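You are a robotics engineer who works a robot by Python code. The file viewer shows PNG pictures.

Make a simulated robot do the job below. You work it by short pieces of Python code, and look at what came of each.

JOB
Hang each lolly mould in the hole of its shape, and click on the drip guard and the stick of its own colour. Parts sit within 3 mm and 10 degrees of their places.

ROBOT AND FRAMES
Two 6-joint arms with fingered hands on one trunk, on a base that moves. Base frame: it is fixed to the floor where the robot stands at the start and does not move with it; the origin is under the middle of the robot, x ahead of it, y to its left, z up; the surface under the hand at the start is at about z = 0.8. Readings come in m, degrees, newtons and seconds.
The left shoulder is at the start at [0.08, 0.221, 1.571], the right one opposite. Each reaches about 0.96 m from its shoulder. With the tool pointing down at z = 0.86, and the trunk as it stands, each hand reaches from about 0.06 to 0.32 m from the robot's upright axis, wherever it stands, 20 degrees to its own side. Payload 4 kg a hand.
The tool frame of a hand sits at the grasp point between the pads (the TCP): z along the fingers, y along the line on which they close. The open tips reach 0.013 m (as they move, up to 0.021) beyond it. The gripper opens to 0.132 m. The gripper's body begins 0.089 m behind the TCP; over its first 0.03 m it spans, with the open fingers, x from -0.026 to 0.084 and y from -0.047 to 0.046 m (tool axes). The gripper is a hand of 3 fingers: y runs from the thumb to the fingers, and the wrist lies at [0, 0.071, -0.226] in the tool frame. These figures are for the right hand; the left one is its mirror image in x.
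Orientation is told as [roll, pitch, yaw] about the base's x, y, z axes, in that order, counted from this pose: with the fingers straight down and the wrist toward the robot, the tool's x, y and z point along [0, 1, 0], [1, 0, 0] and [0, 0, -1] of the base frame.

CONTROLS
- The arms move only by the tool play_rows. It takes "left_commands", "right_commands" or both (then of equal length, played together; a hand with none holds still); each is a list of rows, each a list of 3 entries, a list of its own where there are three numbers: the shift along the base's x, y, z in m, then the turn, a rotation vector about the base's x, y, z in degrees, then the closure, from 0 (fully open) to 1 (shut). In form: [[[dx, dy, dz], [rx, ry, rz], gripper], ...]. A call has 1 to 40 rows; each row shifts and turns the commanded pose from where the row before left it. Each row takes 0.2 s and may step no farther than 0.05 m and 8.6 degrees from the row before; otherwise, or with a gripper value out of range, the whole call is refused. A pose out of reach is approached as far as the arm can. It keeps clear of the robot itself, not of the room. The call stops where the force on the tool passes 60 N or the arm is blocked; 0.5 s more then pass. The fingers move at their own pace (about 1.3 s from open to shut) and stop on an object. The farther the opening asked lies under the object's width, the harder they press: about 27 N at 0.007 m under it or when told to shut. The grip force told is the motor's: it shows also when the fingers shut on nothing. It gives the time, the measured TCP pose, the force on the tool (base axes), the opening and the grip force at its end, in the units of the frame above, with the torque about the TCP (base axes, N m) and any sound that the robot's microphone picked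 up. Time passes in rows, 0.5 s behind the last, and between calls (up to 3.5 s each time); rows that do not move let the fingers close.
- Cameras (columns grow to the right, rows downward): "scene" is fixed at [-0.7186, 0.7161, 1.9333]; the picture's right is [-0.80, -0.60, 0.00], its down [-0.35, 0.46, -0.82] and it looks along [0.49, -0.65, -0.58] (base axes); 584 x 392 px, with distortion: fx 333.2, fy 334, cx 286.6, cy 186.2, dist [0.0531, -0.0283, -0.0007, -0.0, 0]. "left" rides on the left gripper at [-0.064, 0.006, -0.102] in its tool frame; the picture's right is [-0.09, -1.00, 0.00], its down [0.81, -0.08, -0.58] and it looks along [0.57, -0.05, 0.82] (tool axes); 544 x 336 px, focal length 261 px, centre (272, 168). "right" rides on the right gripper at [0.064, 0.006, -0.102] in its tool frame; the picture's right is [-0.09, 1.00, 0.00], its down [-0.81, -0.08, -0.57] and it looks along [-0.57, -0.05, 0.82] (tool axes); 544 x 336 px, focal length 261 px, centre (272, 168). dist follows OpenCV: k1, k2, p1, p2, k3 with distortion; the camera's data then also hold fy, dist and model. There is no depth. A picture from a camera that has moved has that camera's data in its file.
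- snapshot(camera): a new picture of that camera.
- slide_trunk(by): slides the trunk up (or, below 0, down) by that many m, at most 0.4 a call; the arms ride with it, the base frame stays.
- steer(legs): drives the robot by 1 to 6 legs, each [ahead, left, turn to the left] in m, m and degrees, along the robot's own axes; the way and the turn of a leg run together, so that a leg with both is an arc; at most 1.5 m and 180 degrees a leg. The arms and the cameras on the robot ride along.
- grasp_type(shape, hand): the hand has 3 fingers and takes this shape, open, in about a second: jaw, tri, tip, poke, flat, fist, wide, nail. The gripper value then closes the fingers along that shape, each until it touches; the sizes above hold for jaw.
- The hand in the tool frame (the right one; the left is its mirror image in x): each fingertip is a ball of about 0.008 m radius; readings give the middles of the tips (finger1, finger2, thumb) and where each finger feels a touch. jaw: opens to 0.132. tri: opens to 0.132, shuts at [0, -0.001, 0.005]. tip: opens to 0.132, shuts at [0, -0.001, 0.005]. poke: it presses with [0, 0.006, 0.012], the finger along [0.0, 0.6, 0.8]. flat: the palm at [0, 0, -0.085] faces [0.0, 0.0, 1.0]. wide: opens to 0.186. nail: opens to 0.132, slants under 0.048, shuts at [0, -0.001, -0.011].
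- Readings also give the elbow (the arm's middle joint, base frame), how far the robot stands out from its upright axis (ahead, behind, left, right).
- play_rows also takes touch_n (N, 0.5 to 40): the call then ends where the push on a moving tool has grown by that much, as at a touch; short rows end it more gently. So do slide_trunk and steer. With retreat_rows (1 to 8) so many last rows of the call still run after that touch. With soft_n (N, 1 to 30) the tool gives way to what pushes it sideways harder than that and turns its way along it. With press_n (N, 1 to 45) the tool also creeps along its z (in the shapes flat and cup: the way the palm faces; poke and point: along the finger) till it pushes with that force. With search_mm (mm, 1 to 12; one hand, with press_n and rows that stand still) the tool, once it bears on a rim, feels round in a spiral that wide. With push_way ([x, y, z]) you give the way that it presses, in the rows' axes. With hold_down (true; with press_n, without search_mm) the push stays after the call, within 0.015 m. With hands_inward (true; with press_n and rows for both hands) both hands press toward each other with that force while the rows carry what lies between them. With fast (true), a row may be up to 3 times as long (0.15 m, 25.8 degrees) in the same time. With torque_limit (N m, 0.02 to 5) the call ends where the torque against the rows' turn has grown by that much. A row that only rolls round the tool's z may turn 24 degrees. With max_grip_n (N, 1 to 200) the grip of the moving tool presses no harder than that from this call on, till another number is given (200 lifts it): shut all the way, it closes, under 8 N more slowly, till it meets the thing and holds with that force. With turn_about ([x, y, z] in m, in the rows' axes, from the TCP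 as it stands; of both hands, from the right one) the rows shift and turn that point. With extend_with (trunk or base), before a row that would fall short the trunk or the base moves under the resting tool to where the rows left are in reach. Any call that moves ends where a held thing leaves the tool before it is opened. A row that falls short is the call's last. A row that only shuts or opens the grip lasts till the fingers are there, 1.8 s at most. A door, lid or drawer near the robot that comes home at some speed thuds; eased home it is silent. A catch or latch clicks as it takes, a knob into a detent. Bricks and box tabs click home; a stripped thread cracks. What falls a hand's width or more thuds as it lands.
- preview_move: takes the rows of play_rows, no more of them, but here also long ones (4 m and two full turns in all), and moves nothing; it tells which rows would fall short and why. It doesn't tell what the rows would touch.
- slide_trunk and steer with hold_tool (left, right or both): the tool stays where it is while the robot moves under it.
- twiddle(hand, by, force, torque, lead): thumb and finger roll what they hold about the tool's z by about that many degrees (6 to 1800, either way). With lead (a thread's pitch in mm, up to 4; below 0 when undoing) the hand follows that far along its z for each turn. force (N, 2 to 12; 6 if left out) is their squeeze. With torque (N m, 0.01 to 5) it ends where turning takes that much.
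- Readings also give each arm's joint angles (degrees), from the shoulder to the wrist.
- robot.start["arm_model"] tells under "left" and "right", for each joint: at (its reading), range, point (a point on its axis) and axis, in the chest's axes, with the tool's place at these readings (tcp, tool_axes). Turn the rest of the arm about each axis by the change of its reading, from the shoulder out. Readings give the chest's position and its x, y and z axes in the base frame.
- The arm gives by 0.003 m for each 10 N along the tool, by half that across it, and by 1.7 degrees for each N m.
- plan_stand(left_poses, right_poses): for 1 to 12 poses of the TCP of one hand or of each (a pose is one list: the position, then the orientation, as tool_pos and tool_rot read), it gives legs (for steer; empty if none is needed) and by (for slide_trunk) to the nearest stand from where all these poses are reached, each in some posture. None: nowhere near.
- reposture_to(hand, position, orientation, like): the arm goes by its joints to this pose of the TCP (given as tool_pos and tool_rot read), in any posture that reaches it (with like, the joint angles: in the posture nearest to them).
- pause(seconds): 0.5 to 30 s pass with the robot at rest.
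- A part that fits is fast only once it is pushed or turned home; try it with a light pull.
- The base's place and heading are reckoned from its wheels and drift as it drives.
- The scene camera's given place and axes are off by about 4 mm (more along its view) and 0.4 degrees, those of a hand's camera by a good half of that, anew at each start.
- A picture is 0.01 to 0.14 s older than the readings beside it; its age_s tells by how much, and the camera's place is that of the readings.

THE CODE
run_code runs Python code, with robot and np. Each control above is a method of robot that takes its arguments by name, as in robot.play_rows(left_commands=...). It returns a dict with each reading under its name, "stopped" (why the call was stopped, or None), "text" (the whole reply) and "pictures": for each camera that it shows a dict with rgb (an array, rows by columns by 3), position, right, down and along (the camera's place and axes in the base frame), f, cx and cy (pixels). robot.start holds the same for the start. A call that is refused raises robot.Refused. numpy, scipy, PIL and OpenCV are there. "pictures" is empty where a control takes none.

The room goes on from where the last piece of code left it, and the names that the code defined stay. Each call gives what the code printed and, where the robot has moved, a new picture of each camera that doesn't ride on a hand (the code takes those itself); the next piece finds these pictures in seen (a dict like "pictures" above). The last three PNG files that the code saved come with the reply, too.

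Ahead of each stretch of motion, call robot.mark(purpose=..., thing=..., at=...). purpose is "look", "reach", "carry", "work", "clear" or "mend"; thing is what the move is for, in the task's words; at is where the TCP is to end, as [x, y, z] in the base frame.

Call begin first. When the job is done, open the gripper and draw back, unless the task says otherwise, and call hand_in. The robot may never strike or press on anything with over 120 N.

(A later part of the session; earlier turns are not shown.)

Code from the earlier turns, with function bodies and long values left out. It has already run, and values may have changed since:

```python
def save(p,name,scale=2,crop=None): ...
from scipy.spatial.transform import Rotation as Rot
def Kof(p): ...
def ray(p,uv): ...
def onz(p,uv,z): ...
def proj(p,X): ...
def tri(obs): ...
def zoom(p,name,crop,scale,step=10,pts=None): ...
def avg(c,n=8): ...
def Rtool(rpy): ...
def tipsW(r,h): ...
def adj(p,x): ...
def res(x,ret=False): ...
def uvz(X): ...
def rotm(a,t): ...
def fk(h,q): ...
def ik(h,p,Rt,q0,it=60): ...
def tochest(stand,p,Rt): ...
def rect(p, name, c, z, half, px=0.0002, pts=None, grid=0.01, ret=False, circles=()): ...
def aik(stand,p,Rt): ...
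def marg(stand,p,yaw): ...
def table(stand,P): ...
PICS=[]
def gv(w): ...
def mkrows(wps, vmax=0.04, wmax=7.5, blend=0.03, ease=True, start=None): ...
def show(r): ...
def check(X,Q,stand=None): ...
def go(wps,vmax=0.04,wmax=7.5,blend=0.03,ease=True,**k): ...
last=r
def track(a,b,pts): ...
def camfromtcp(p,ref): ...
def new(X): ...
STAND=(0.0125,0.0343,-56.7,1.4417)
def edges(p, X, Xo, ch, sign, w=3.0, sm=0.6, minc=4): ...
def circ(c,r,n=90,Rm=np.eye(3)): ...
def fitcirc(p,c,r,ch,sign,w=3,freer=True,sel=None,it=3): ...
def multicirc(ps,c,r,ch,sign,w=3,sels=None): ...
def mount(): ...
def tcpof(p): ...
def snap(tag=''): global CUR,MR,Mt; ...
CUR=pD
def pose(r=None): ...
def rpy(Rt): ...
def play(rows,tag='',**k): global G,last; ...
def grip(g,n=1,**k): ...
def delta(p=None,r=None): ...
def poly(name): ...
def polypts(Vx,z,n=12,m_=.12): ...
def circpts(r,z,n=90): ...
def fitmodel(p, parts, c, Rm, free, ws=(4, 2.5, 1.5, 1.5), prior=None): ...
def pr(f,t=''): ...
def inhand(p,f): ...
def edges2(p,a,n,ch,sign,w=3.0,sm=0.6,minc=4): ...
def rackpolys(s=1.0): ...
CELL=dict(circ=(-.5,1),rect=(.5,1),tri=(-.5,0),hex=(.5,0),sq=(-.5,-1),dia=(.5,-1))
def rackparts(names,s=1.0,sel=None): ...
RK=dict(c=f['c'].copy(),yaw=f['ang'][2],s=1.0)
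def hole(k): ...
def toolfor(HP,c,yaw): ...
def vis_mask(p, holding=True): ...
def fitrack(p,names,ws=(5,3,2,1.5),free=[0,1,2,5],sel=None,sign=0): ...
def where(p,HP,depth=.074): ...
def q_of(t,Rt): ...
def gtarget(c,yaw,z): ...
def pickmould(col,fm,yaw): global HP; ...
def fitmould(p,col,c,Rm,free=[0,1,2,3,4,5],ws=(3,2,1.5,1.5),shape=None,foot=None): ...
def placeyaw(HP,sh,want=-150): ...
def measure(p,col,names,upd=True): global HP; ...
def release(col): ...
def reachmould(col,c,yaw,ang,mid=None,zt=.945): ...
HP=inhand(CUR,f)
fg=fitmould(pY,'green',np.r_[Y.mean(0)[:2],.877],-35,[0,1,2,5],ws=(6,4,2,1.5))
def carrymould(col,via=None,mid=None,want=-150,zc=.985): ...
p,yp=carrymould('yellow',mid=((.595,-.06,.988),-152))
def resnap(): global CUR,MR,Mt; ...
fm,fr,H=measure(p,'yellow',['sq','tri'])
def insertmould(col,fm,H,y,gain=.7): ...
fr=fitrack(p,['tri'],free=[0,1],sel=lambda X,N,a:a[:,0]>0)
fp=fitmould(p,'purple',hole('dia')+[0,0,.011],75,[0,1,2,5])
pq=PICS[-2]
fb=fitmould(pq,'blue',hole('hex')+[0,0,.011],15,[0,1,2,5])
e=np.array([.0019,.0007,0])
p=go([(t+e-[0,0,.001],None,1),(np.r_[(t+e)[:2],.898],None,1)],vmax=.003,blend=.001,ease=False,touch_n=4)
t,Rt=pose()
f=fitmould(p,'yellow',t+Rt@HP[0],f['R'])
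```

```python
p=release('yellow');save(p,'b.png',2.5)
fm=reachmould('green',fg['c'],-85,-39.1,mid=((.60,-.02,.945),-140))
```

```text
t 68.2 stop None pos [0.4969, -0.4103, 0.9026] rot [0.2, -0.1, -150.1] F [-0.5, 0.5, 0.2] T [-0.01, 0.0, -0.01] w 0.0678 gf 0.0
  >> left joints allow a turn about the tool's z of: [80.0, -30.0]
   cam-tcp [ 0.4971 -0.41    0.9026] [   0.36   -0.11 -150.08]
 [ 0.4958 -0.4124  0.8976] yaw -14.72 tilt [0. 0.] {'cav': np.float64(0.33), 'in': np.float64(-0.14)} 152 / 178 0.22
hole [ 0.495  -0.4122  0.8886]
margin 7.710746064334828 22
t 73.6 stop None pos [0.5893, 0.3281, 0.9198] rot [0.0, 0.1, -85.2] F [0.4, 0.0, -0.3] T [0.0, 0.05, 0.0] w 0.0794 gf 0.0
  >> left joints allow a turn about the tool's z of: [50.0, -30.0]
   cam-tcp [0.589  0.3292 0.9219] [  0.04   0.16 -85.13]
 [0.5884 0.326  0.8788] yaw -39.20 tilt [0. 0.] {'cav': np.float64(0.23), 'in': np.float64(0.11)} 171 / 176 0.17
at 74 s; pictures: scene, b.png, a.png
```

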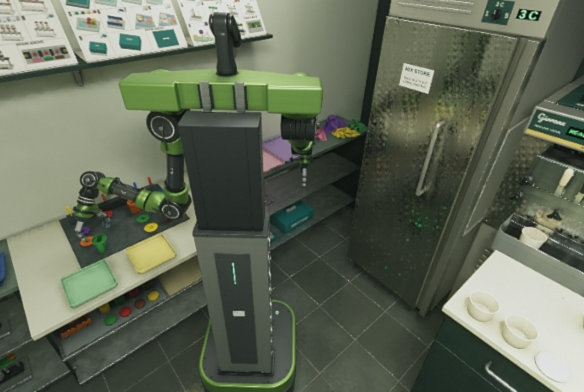

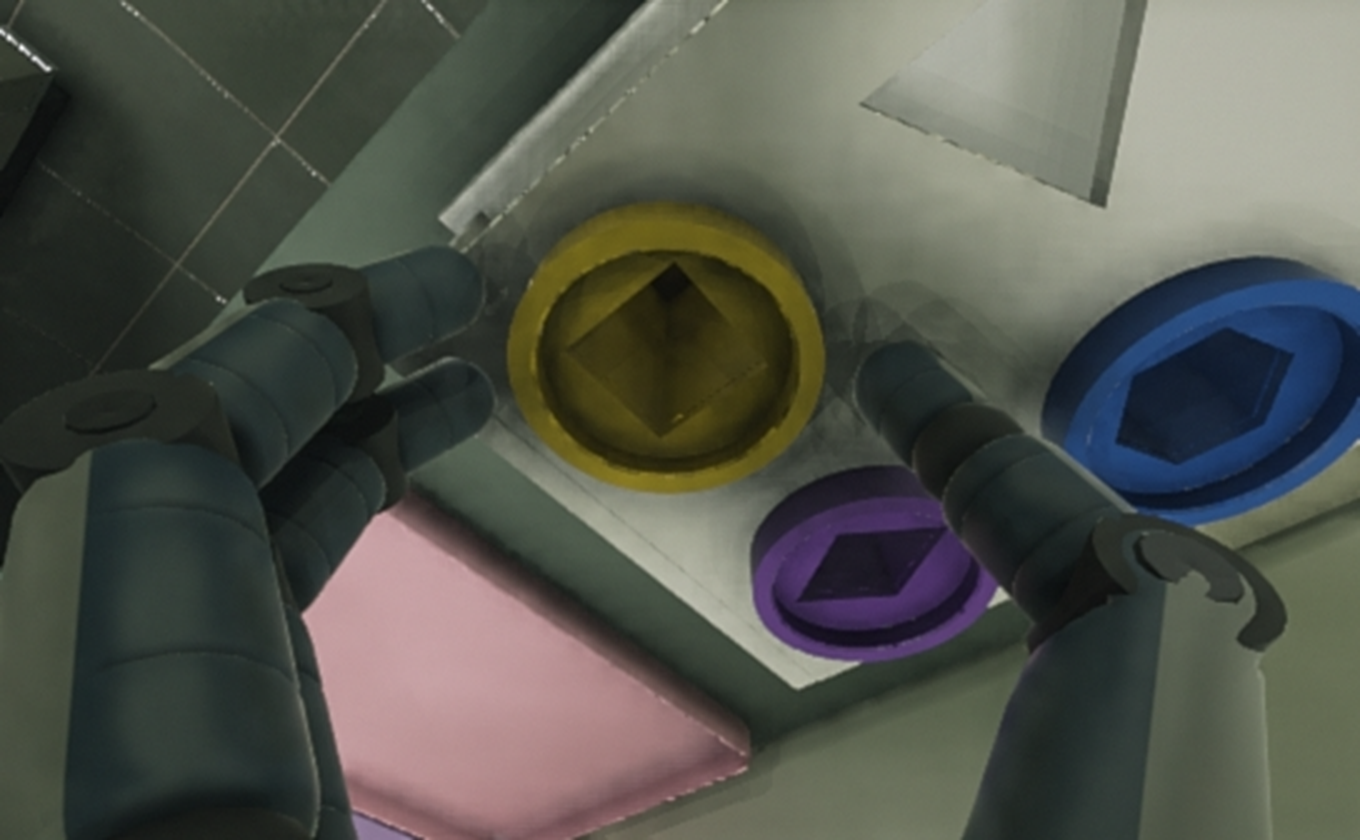

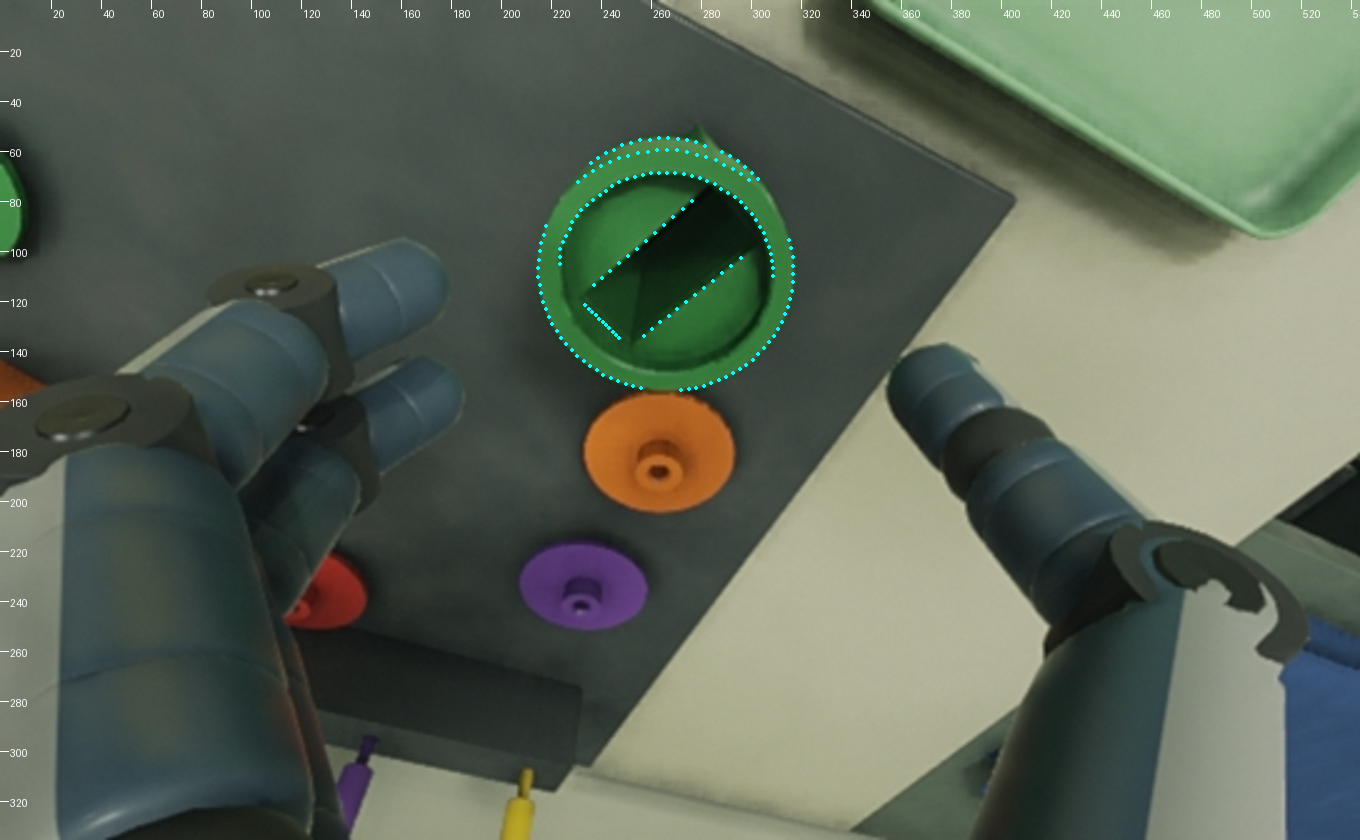

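```python
GOFF=np.array([-.0007,.0022,0])
def pickmould(col,fm,yaw):
    global HP
    tg_=gtarget(fm['c'],yaw,fm['c'][2]+.0008)
    p=go([(tg_,yaw,gv(.072))],vmax=.018)
    f=fitmould(p,col,fm['c'],fm['R'],[0,1,2,5],ws=(5,3,2,1.5));pr(f);e=inhand(p,f)[0];print('in hand before',e)
    t,Rt=pose();d=Rt@(e-GOFF-[0,0,.0005]);d[2]=0 if abs(d[2])<.0012 else d[2]*.8
    if np.linalg.norm(d)<.001:d*=0
    p=play([[(d*.8).tolist(),[0,0,0],gv(.066)],[[0,0,0],[0,0,0],1.0]],max_grip_n=12,tag='grip '+col)
    t,Rt=pose();f=fitmould(p,col,t+Rt@np.r_[GOFF[:2],.0005],f['R'],ws=(5,3,2,1.5,1.5));f=fitmould(p,col,f['c'],f['R'],foot=True);pr(f);HP=inhand(p,f);print('in hand',HP[0],np.degrees(HP[1][:2,2]),last['left_touch'])
    zoom(p,'b.png',(120,30,420,250),4,20,f['pts'])
    assert .049<last['left_width']<.054 and np.abs(f['tilt']).max()<1.5
    return f
f=pickmould('green',fm,-85)
RK.update(c=np.array([.5532,-.3465,.8886]),yaw=-15.0)
p,yp=carrymould('green',via=-92,mid=((.63,.0,.988),-140))
fm,fr,H=measure(p,'green',['rect','circ','tri'])
```

```text
t 75.2 stop None pos [0.5887, 0.326, 0.8786] rot [0.0, 0.1, -85.2] F [-1.0, -0.7, -0.2] T [0.01, -0.02, -0.02] w 0.0716 gf 0.0
  >> left joints allow a turn about the tool's z of: [50.0, -40.0]
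   cam-tcp [0.588  0.3279 0.8787] [ -0.11   0.16 -85.09]
 [0.5879 0.3253 0.8785] yaw -39.20 tilt [0. 0.] {'cav': np.float64(0.24), 'in': np.float64(0.15)} 157 / 173 0.16
in hand before [-0.0003  0.0025  0.0002]
t 76.9 stop None pos [0.5887, 0.3264, 0.8789] rot [0.0, 0.1, -85.2] F [-0.4, 0.7, 0.3] T [0.01, -0.02, 0.01] w 0.0514 gf 11.8
  >> left joints allow a turn about the tool's z of: [50.0, -40.0]
   cam-tcp [0.588  0.3282 0.8789] [ -0.05   0.24 -85.09]
 [0.5878 0.3258 0.8784] yaw -39.03 tilt [0.22 1.42] {'cav': np.float64(0.27), 'in': np.float64(0.17)} 173 / 190 0.23
in hand [-0.0005  0.0024  0.0005] [ 0.2957 -1.6392] [[-0.0095, 0.0294, 0.0057], [0.008, 0.03, 0.0051], [-0.0008, -0.0275, 0.0053]]
place at [ 0.6133 -0.2805  0.9732] [   0.2958    1.6394 -151.0494]
margin 10.97763556930201 20
t 81.5 stop None pos [0.6143, -0.2806, 0.9716] rot [0.3, 1.4, -150.6] F [-0.2, 0.7, -0.9] T [-0.03, 0.01, 0.02] w 0.0512 gf 12.0
  >> left joints allow a turn about the tool's z of: [60.0, -20.0]
   cam-tcp [ 0.6143 -0.2806  0.9727] [   0.42    1.33 -150.59]
mould [ 0.6125 -0.2815  0.9717] yaw -104.76 tilt [-0.4   0.97] {'cav': np.float64(0.32), 'in': np.float64(-0.11)} 151 / 171 0.18
   in hand [-0.0001  0.0021  0.001 ] foot [0.0007 0.004  0.075 ] was [-0.0008  0.0045  0.0745]
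rack [ 0.5531 -0.3459  0.89  ] yaw -14.96 tilt [0. 0.] {} 60 / 64 0.13
   foot-hole [ 2.  -2.2  7.6] by HP [ 0.8 -1.1  8.1] hole [ 0.611  -0.2806  0.89  ] nominal [ 0.6111 -0.2813  0.8886]
at 81 s; pictures: scene, b.png, a.png
```

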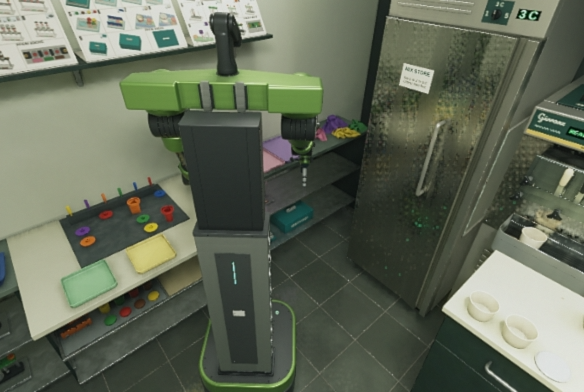

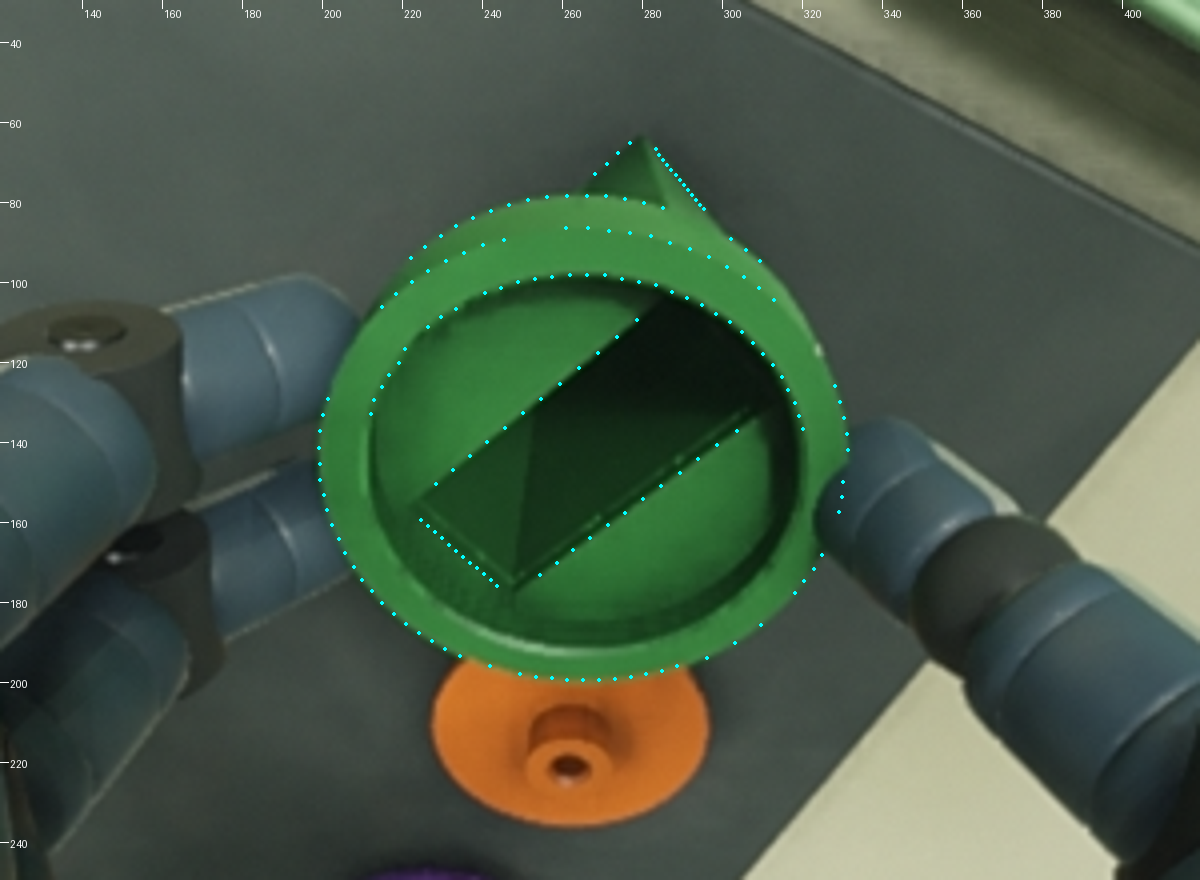

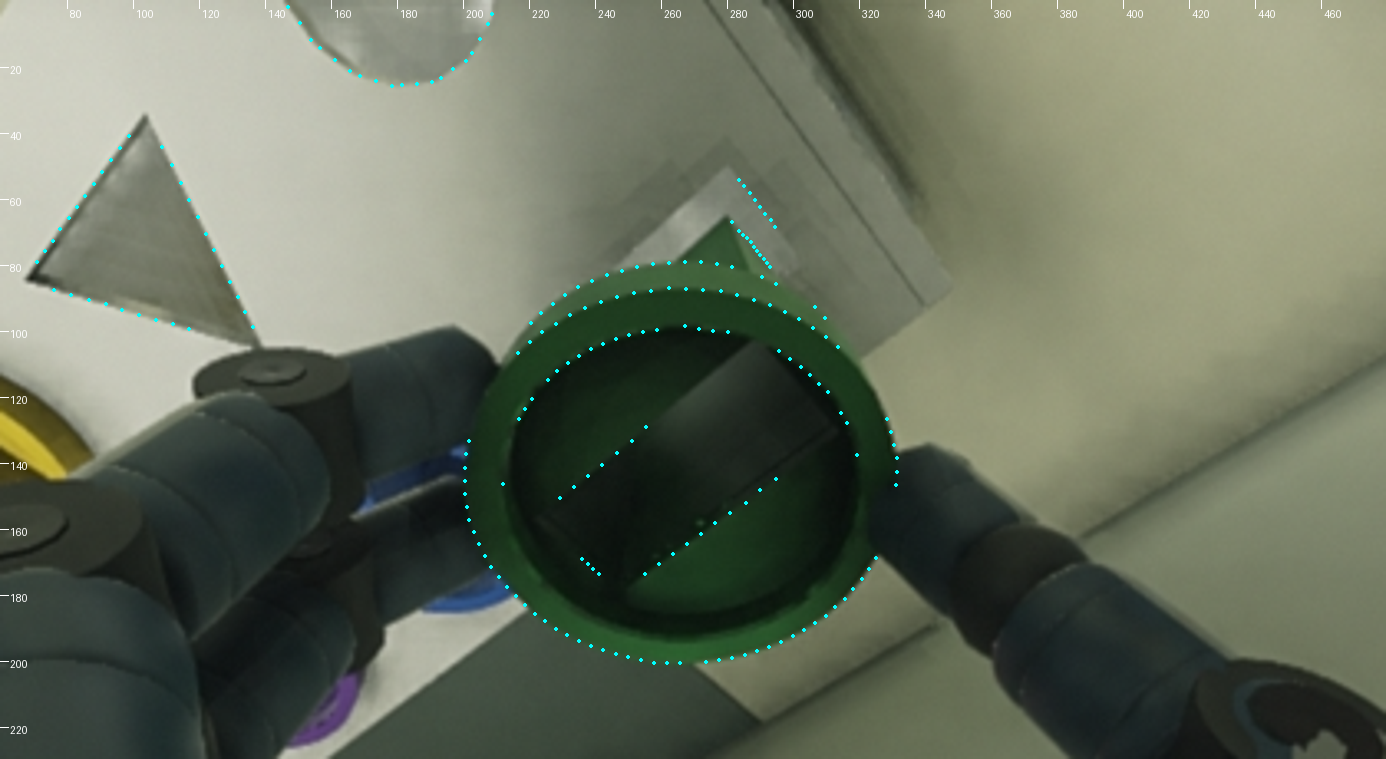

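```python
pg=PICS[-2];pre=PICS[-3]
f0=fitmould(pg,'green',f['c'],-39,[0,1,2,5]);pr(f0);pr(fitmould(pg,'green',f0['c'],f0['R']))
print('foot corner before grip',onz(pre,(279,63),.8045)-f0['c'])
zoom(pre,'b.png',(240,45,320,110),10,5);zoom(pg,'c.png',(240,45,320,110),10,5);zoom(CUR,'a.png',(240,45,320,110),10,5)
HP=inhand(pg,f0);print(where(CUR,HP),H)
t,Rt=pose();pr(fitmould(CUR,'green',t+Rt@HP[0],Rt@HP[1]))
```

```text
[0.5878 0.3256 0.8785] yaw -38.82 tilt [0. 0.] {'cav': np.float64(0.24), 'in': np.float64(0.13)} 151 / 171 0.23
 [0.5877 0.3257 0.8787] yaw -38.86 tilt [0.34 0.71] {'cav': np.float64(0.26), 'in': np.float64(0.18)} 160 / 170 0.21
foot corner before grip [-0.0226  0.0034 -0.074 ]
(array([ 0.6119, -0.2814,  0.9723]), array([ 0.6134, -0.2813,  0.8983]), np.float64(-104.31366532799613)) [ 0.611  -0.2806  0.89  ]
 [ 0.6124 -0.2816  0.9717] yaw -104.90 tilt [-0.58  0.84] {'cav': np.float64(0.31), 'in': np.float64(-0.11)} 140 / 155 0.18
at 81 s; pictures: b.png, c.png, a.png
```

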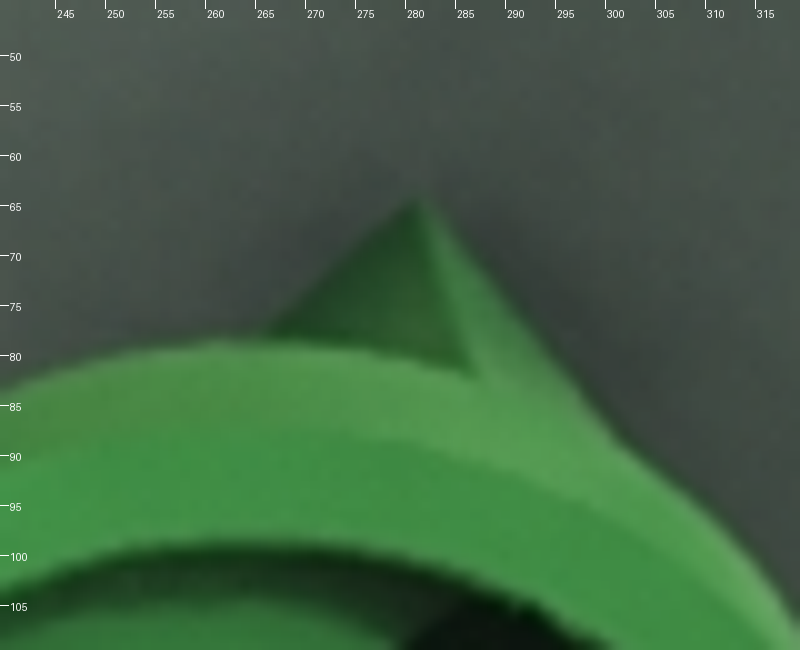

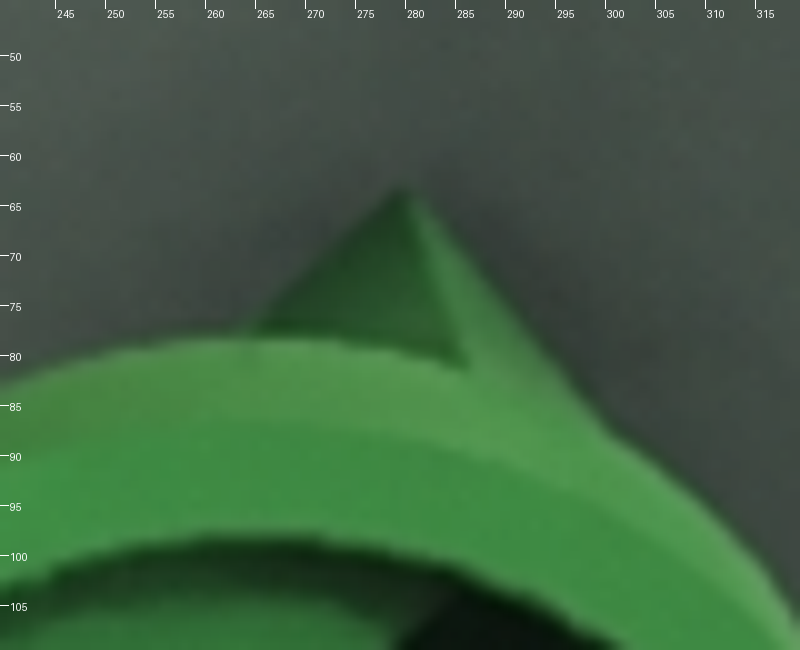

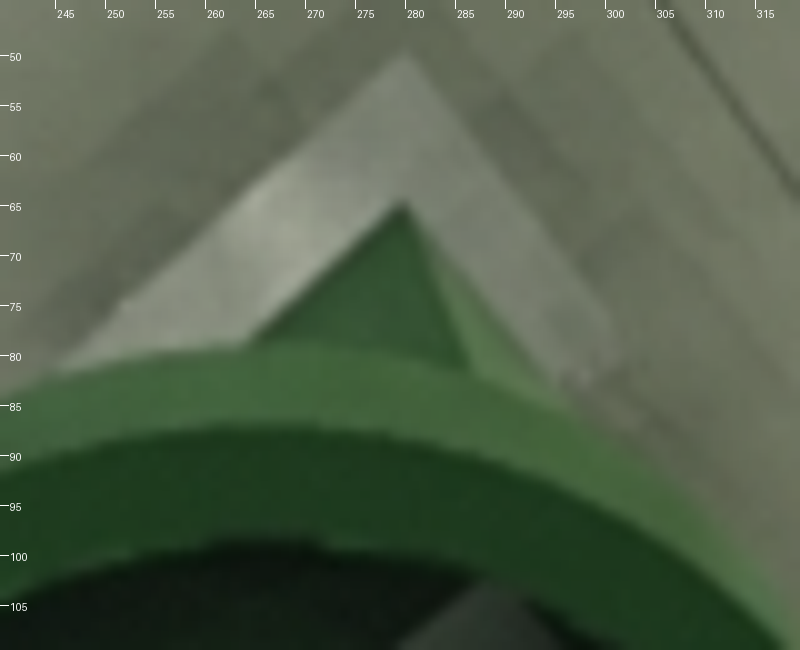

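```python
HP=(np.array([-.0003,.0023,.0006]),Rot.from_rotvec([0,np.radians(.3),0]).as_matrix()@HP[1])
print(HP[0]-HP[1][:,2]*.074)
def enter(H,y,depth=.012):
    tp,Rt=toolfor(HP,H+[0,0,.074],y)
    return go([(tp+[0,0,.003],Rt,1),(tp-[0,0,depth],Rt,1)],vmax=.004,wmax=1,blend=.001,ease=False,touch_n=3)
p=enter(H,yp,.03)
fr=fitrack(p,['circ','tri'],ws=(4,2.5,1.5,1.5));pr(fr);H=fr['c']+fr['R']@np.r_[np.array(CELL['rect'])*.078,0]
t,Rt=pose();fm=fitmould(p,'green',t+Rt@HP[0],Rt@HP[1]);pr(fm);print(H,where(p,HP))
save(p,'a.png',2.5)
```

```text
[0.0002 0.0026 0.0746]
t 84.2 stop None pos [0.6109, -0.2821, 0.9344] rot [-0.5, 0.4, -151.5] F [0.5, -0.4, 0.4] T [-0.01, -0.01, 0.03] w 0.0512 gf 11.9
  >> left joints allow a turn about the tool's z of: [60.0, -30.0]
   cam-tcp [ 0.6116 -0.2813  0.9351] [  -0.47    0.43 -151.56]
 [ 0.5522 -0.3462  0.8891] yaw -15.10 tilt [0. 0.] {} 46 / 48 0.21
 [ 0.6097 -0.282   0.9342] yaw -105.33 tilt [0.82 0.31] {'cav': np.float64(-0.81), 'in': np.float64(-0.12)} 127 / 143 0.18
[ 0.6102 -0.281   0.8891] (array([ 0.6094, -0.2821,  0.9345]), array([ 0.6096, -0.2818,  0.8605]), np.float64(-105.285287242184))
at 84 s; pictures: scene, a.png
```

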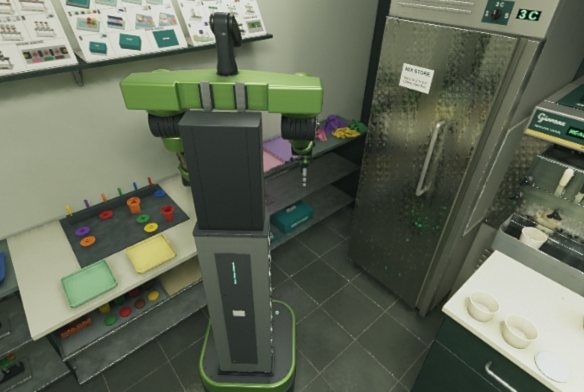

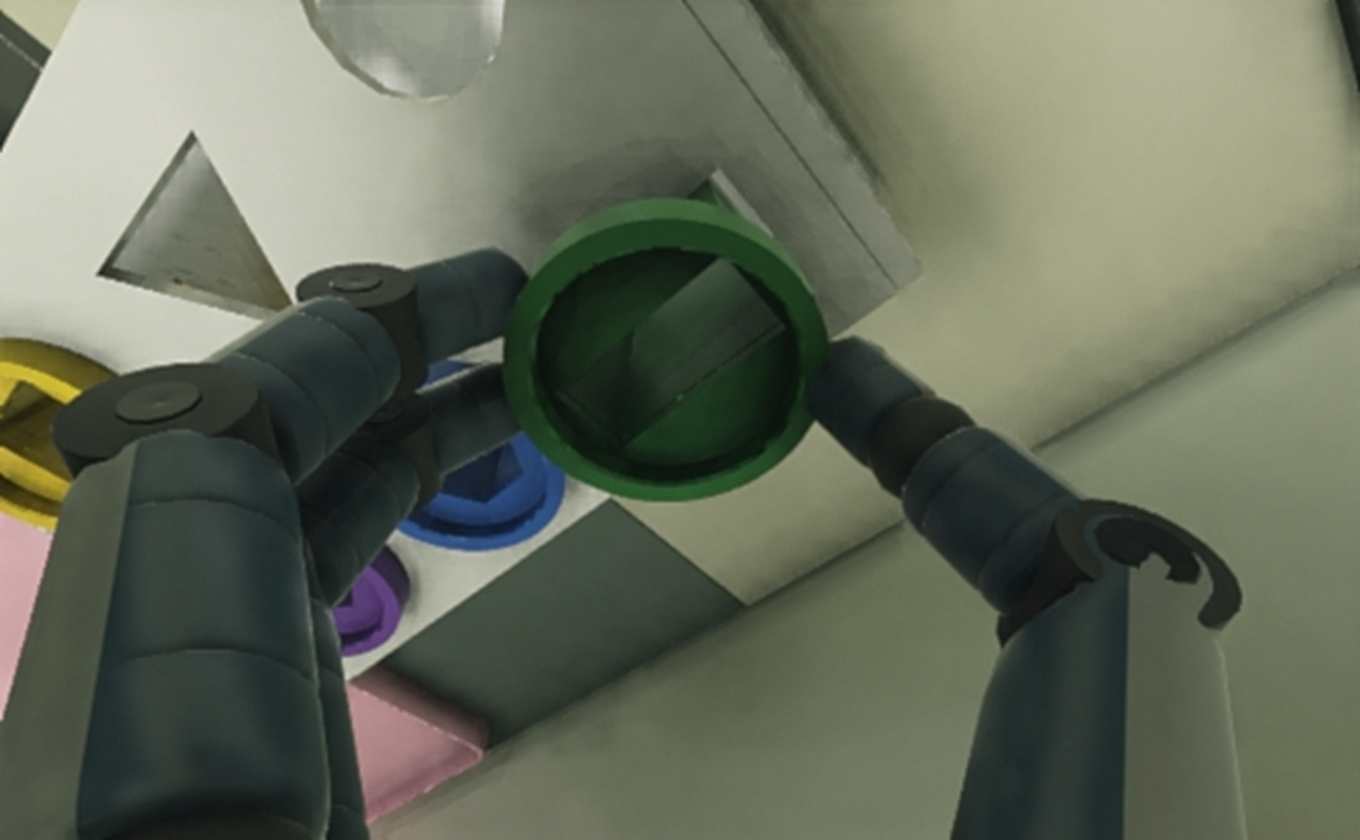

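```python
def finish(col,e):
    t,Rt=pose();e=np.array([e[0],e[1],0])
    p=go([(t+e-[0,0,.004],None,1),(np.r_[(t+e)[:2],.897],None,1)],vmax=.005,blend=.001,ease=False,touch_n=3.5)
    t,Rt=pose();f=fitmould(p,col,t+Rt@HP[0],Rt@HP[1]);pr(f);print('in hand',inhand(p,f)[0]);save(p,'a.png',2.5);return p
p=finish('green',(.0007,.0009))
for y in (-174,-172,-170,-168,-166,-90,-80,-74):
    print(y,[aik(STAND,(.7025,.077,z),Rtool([0,0,y]))[0][3:].round(1) for z in (.878,.92,.98)])
```

```text
t 86.7 stop stopped in row 9 (left hand): the force on the tool changed by as much as was asked; the commanded pose now lies on the row's line, as far along as the tool got pos [0.6132, -0.2809, 0.9027] rot [-0.5, 0.3, -151.5] F [0.5, -1.7, 0.5] T [-0.03, -0.01, -0.01] w 0.0511 gf 11.8
  >> left joints allow a turn about the tool's z of: [60.0, -40.0] | stopped in row 9 (left hand): the force on the tool changed by as much as was asked; the commanded pose now lies on the row's line, as far along as the tool got
   cam-tcp [ 0.6118 -0.2805  0.9026] [  -0.49    0.24 -151.53]
 [ 0.6101 -0.2811  0.9018] yaw -105.50 tilt [0.9  0.83] {'cav': np.float64(0.33), 'in': np.float64(-0.1)} 135 / 149 0.19
in hand [-0.0002  0.0018  0.0007]
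-174 [array([  -6.5,  -62.7, -170. ]), array([  -6.2,  -69.6, -170.9]), array([  -5.9,  -79.5, -172. ])]
-172 [array([  -8.2,  -63. , -167.5]), array([  -7.8,  -69.8, -168.5]), array([  -7.4,  -79.7, -169.9])]
-170 [array([  -9.8,  -63.3, -164.9]), array([  -9.3,  -70.1, -166.2]), array([  -8.9,  -79.9, -167.8])]
-168 [array([ -11.5,  -63.7, -162.4]), array([ -10.9,  -70.5, -163.9]), array([ -10.4,  -80.3, -165.8])]
-166 [array([ -13. ,  -64.2, -159.9]), array([ -12.4,  -70.9, -161.6]), array([ -11.9,  -80.6, -163.7])]
-90 [array([ -40.6, -103.6,  -88. ]), array([ -41.9, -108.7,  -92.7]), array([ -44.5, -115.5,  -99.6])]
-80 [array([ -39.8, -109.2,  -80. ]), array([ -41.5, -114.3,  -84.7]), array([ -44.9, -121.1,  -91.9])]
-74 [array([ -38.8, -112.4,  -75. ]), array([ -40.8, -117.6,  -79.8]), array([ -44.6, -124.4,  -87.2])]
at 87 s; pictures: scene, a.png
```

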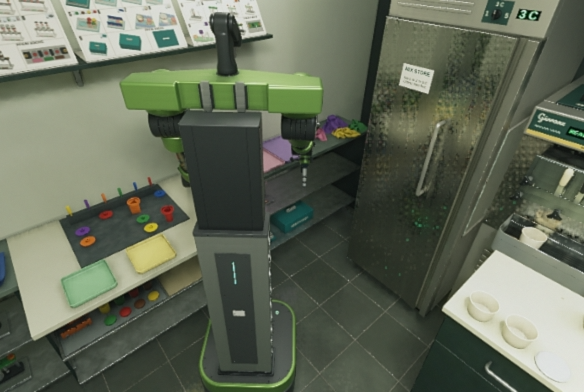

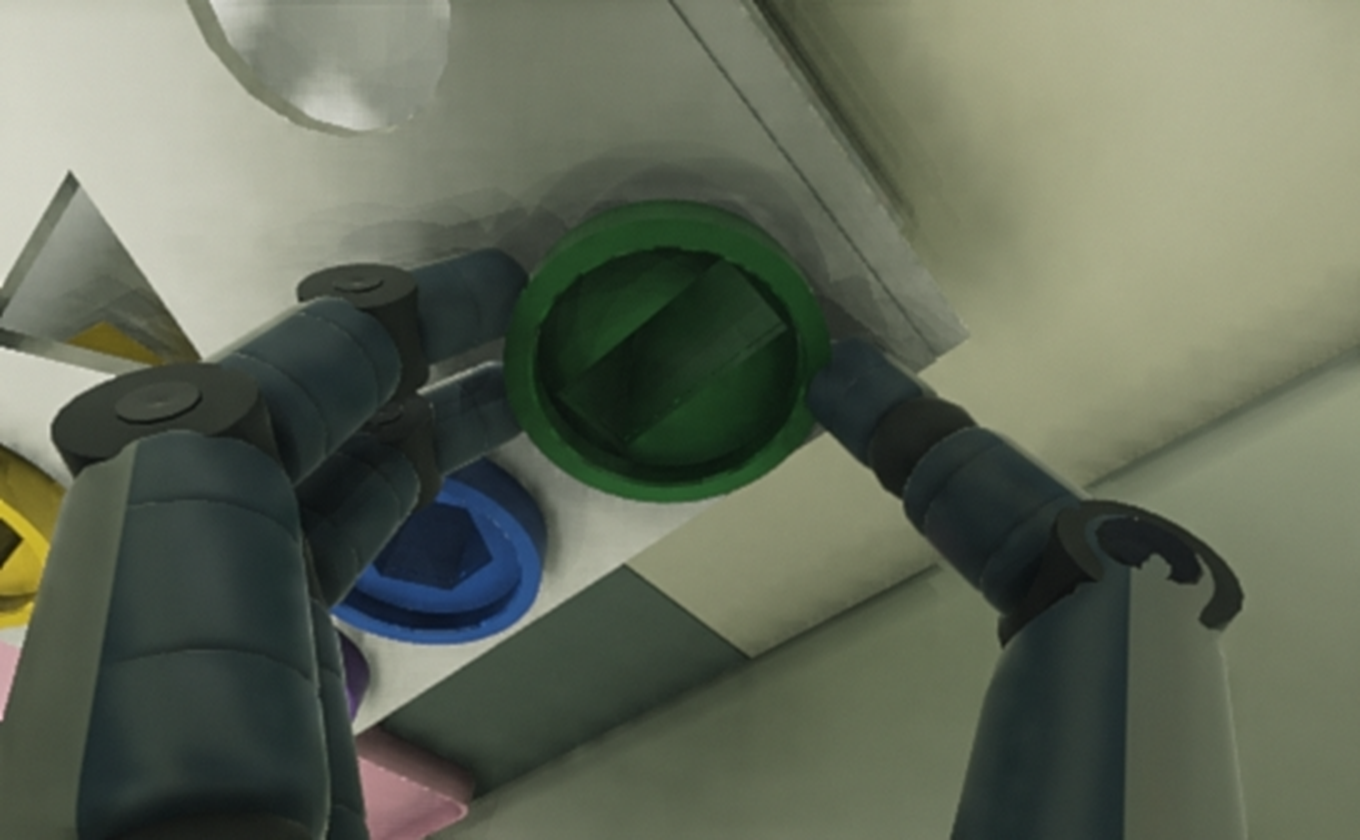

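```python
p=release('green');save(p,'b.png',2.5)
fm=reachmould('orange',np.array([.7005,.0772,.877]),-170.5,81.2)
```

```text
t 88.4 stop None pos [0.6131, -0.2796, 0.904] rot [-0.5, 0.5, -151.5] F [0.5, -0.2, -0.1] T [0.0, 0.02, -0.01] w 0.0674 gf 0.0
  >> left joints allow a turn about the tool's z of: [60.0, -40.0]
   cam-tcp [ 0.6119 -0.2799  0.9028] [  -0.51    0.44 -151.56]
 [ 0.6098 -0.282   0.8976] yaw -105.01 tilt [0. 0.] {'cav': np.float64(0.29), 'in': np.float64(-0.03)} 131 / 144 0.22
hole [ 0.6111 -0.2813  0.8886]
margin 5.137553383291362 13
t 91.6 stop None pos [0.7043, 0.0795, 0.9207] rot [0.2, -0.2, -170.3] F [-0.2, -0.4, 0.5] T [0.0, -0.01, 0.0] w 0.0788 gf 0.1
  >> left joints allow a turn about the tool's z of: [0.0, -90.0]
   cam-tcp [0.705  0.0791 0.9199] [   0.12   -0.12 -170.46]
 [0.6996 0.0803 0.8784] yaw 81.14 tilt [0. 0.] {'cav': np.float64(-0.28), 'in': np.float64(0.14)} 171 / 173 0.18
at 92 s; pictures: scene, b.png, a.png
```

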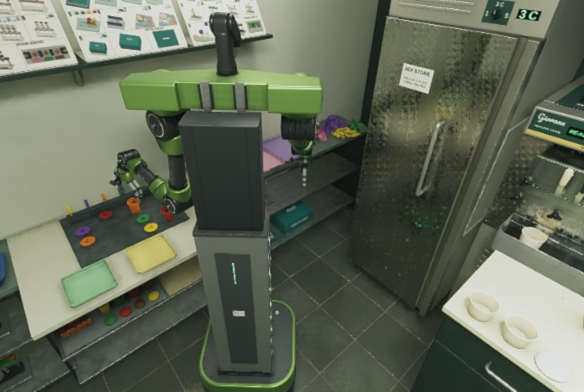

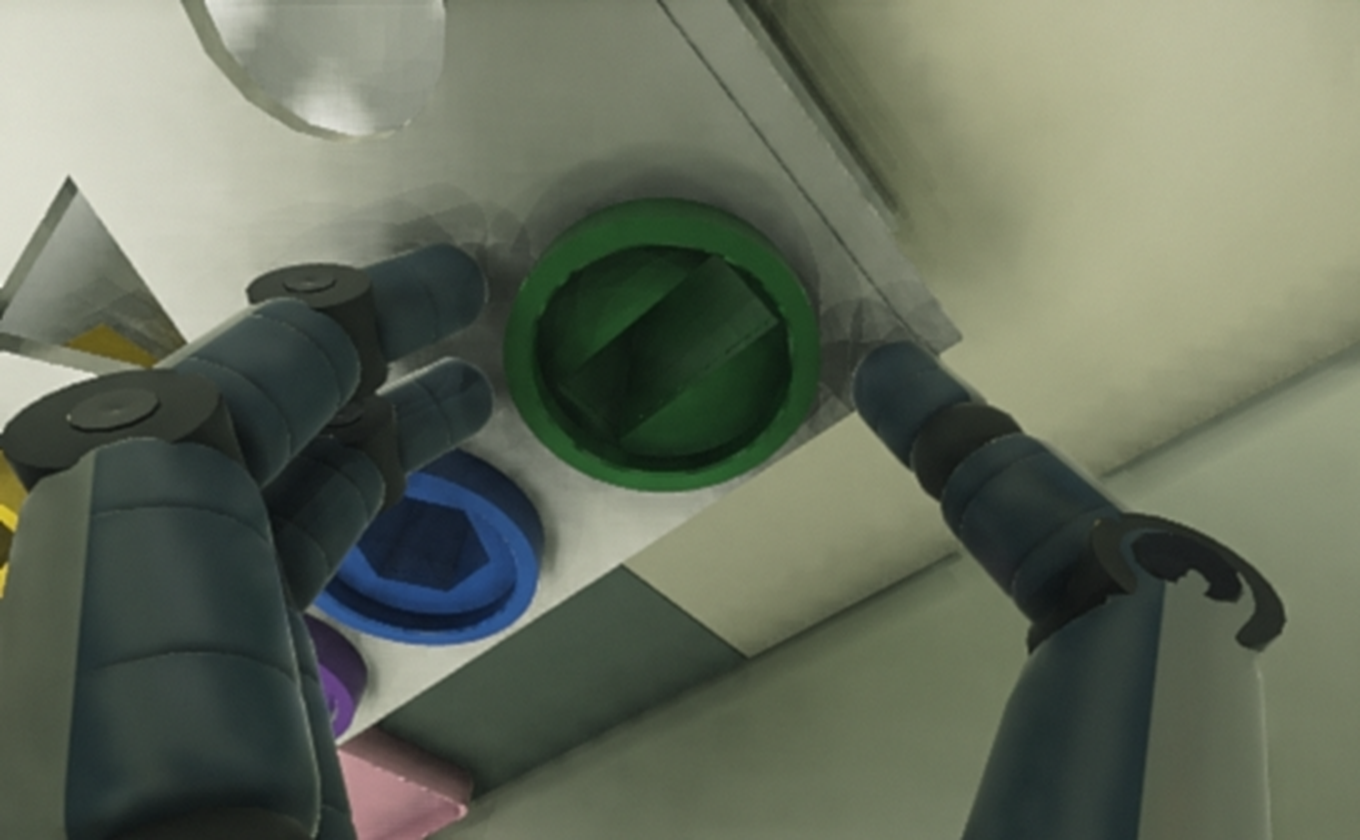

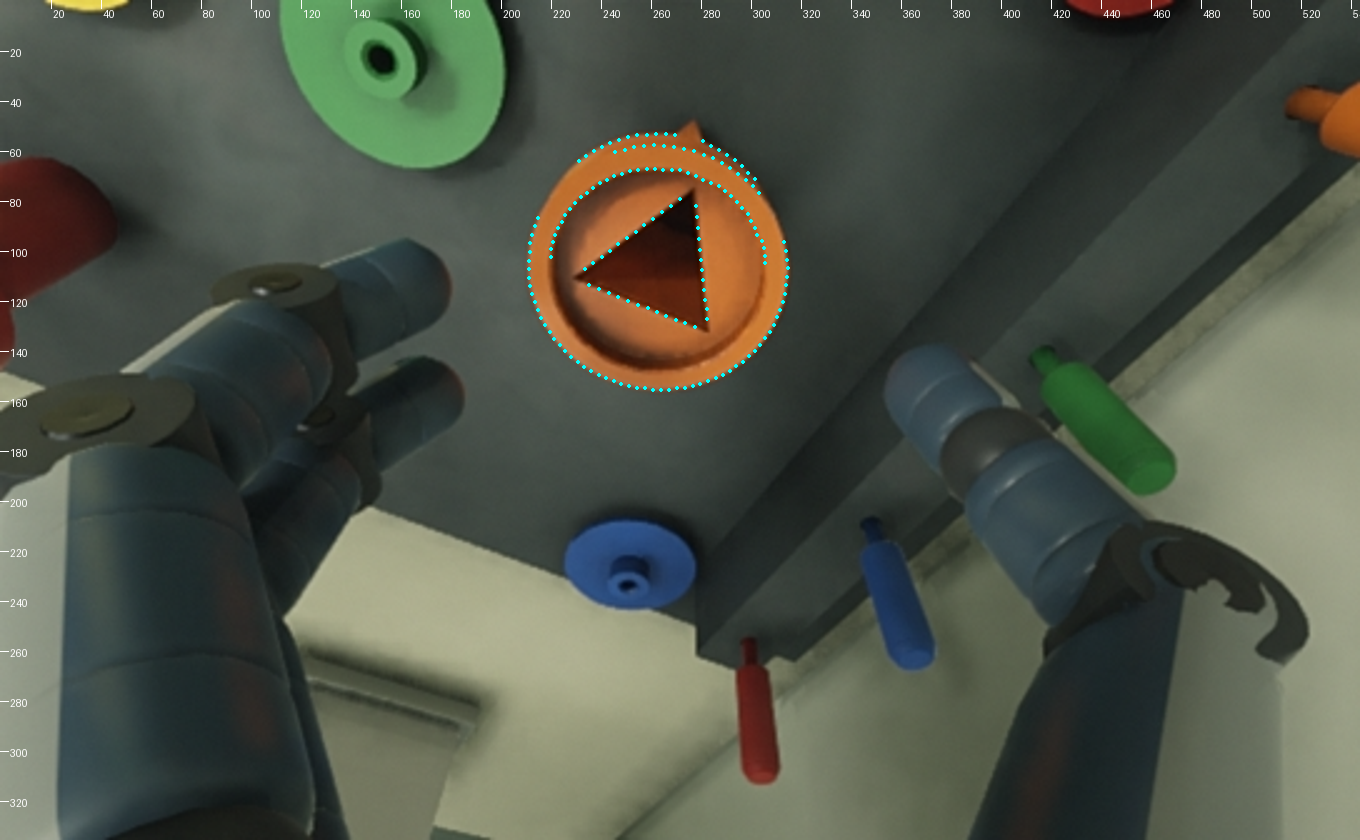

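```python
def pickmould(col,fm,yaw):
    global HP
    tg_=gtarget(fm['c'],yaw,fm['c'][2]+.0008)
    p=go([(tg_,yaw,gv(.072))],vmax=.018)
    f=fitmould(p,col,fm['c'],fm['R'],[0,1,2,5],ws=(5,3,2,1.5));pr(f);e=inhand(p,f)[0];print('in hand before',e)
    t,Rt=pose();d=Rt@(e-GOFF-[0,0,.0005]);d[2]=0 if abs(d[2])<.0012 else d[2]*.8
    if np.linalg.norm(d)<.001:d*=0
    p=play([[(d*.8).tolist(),[0,0,0],gv(.066)],[[0,0,0],[0,0,0],1.0]],max_grip_n=14,tag='grip '+col)
    t,Rt=pose();f=fitmould(p,col,t+Rt@np.r_[GOFF[:2],.0005],f['R'],[0,1,2,5],ws=(5,3,2,1.5,1.5));f2=fitmould(p,col,f['c'],f['R'],foot=True);pr(f);pr(f2);HP=inhand(p,f);print('in hand',HP[0],np.degrees(HP[1][:2,2]),last['left_touch'])
    zoom(p,'b.png',(120,30,420,250),4,20,f2['pts'])
    assert .048<last['left_width']<.054 and np.abs(f2['tilt']).max()<1.8
    return f
f=pickmould('orange',fm,-171)
p,yp=carrymould('orange',via=-166,mid=((.61,-.13,.99),-156))
fm,fr,H=measure(p,'orange',['tri','circ'])
```

```text
t 93.4 stop None pos [0.701, 0.0796, 0.8785] rot [0.2, -0.1, -170.8] F [-0.1, 0.0, 0.6] T [-0.02, 0.0, 0.02] w 0.0704 gf 0.1
  >> left joints allow a turn about the tool's z of: [0.0, -100.0]
   cam-tcp [0.701  0.0788 0.8779] [   0.06   -0.3  -170.78]
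 [0.6994 0.0801 0.8784] yaw 81.28 tilt [0. 0.] {'cav': np.float64(-0.23), 'in': np.float64(0.19)} 162 / 167 0.2
in hand before [-0.0016  0.0014 -0.0005]
t 95.0 stop None pos [0.7024, 0.0792, 0.8788] rot [0.2, -0.1, -170.8] F [0.2, 0.3, -0.3] T [0.04, -0.01, -0.01] w 0.0514 gf 13.4
  >> left joints allow a turn about the tool's z of: [0.0, -100.0]
   cam-tcp [0.7019 0.0799 0.8792] [   0.07   -0.11 -170.82]
 [0.6987 0.0811 0.8793] yaw 80.74 tilt [0. 0.] {'cav': np.float64(-0.23), 'in': np.float64(0.27)} 147 / 157 0.23
 [0.6987 0.0811 0.8792] yaw 80.96 tilt [-0.42  0.35] {'cav': np.float64(-0.24), 'in': np.float64(0.2)} 152 / 167 0.21
in hand [-0.0017  0.003  -0.0001] [0.0746 0.1114] [[-0.01, 0.0298, 0.0045], [0.0093, 0.0285, 0.0043], [0.0004, -0.0259, 0.0033]]
place at [ 0.5189 -0.3361  0.9725] [   0.0746   -0.1114 -146.5605]
margin 2.003403548538259 17
t 99.0 stop None pos [0.5172, -0.3369, 0.9743] rot [-0.2, 0.0, -146.6] F [-0.5, 0.5, -0.1] T [0.01, -0.01, 0.01] w 0.0504 gf 14.3
  >> left joints allow a turn about the tool's z of: [80.0, 0.0]
   cam-tcp [ 0.5179 -0.3371  0.9734] [  -0.19   -0.08 -146.51]
mould [ 0.5151 -0.3374  0.9722] yaw 105.02 tilt [-0.25 -0.11] {'cav': np.float64(-0.01), 'in': np.float64(-0.14)} 146 / 169 0.23
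   in hand [-0.0012  0.0025  0.0012] foot [-0.0009  0.002   0.0752] was [-0.0018  0.0029  0.0739]
rack [ 0.5519 -0.3457  0.8884] yaw -15.16 tilt [0. 0.] {} 32 / 33 0.25
   foot-hole [ 1.2 -1.8  9.8] by HP [ 0.  -1.5 11.1] hole [ 0.5143 -0.3355  0.8884] nominal [ 0.5155 -0.3364  0.8886]
at 99 s; pictures: scene, b.png, a.png
```

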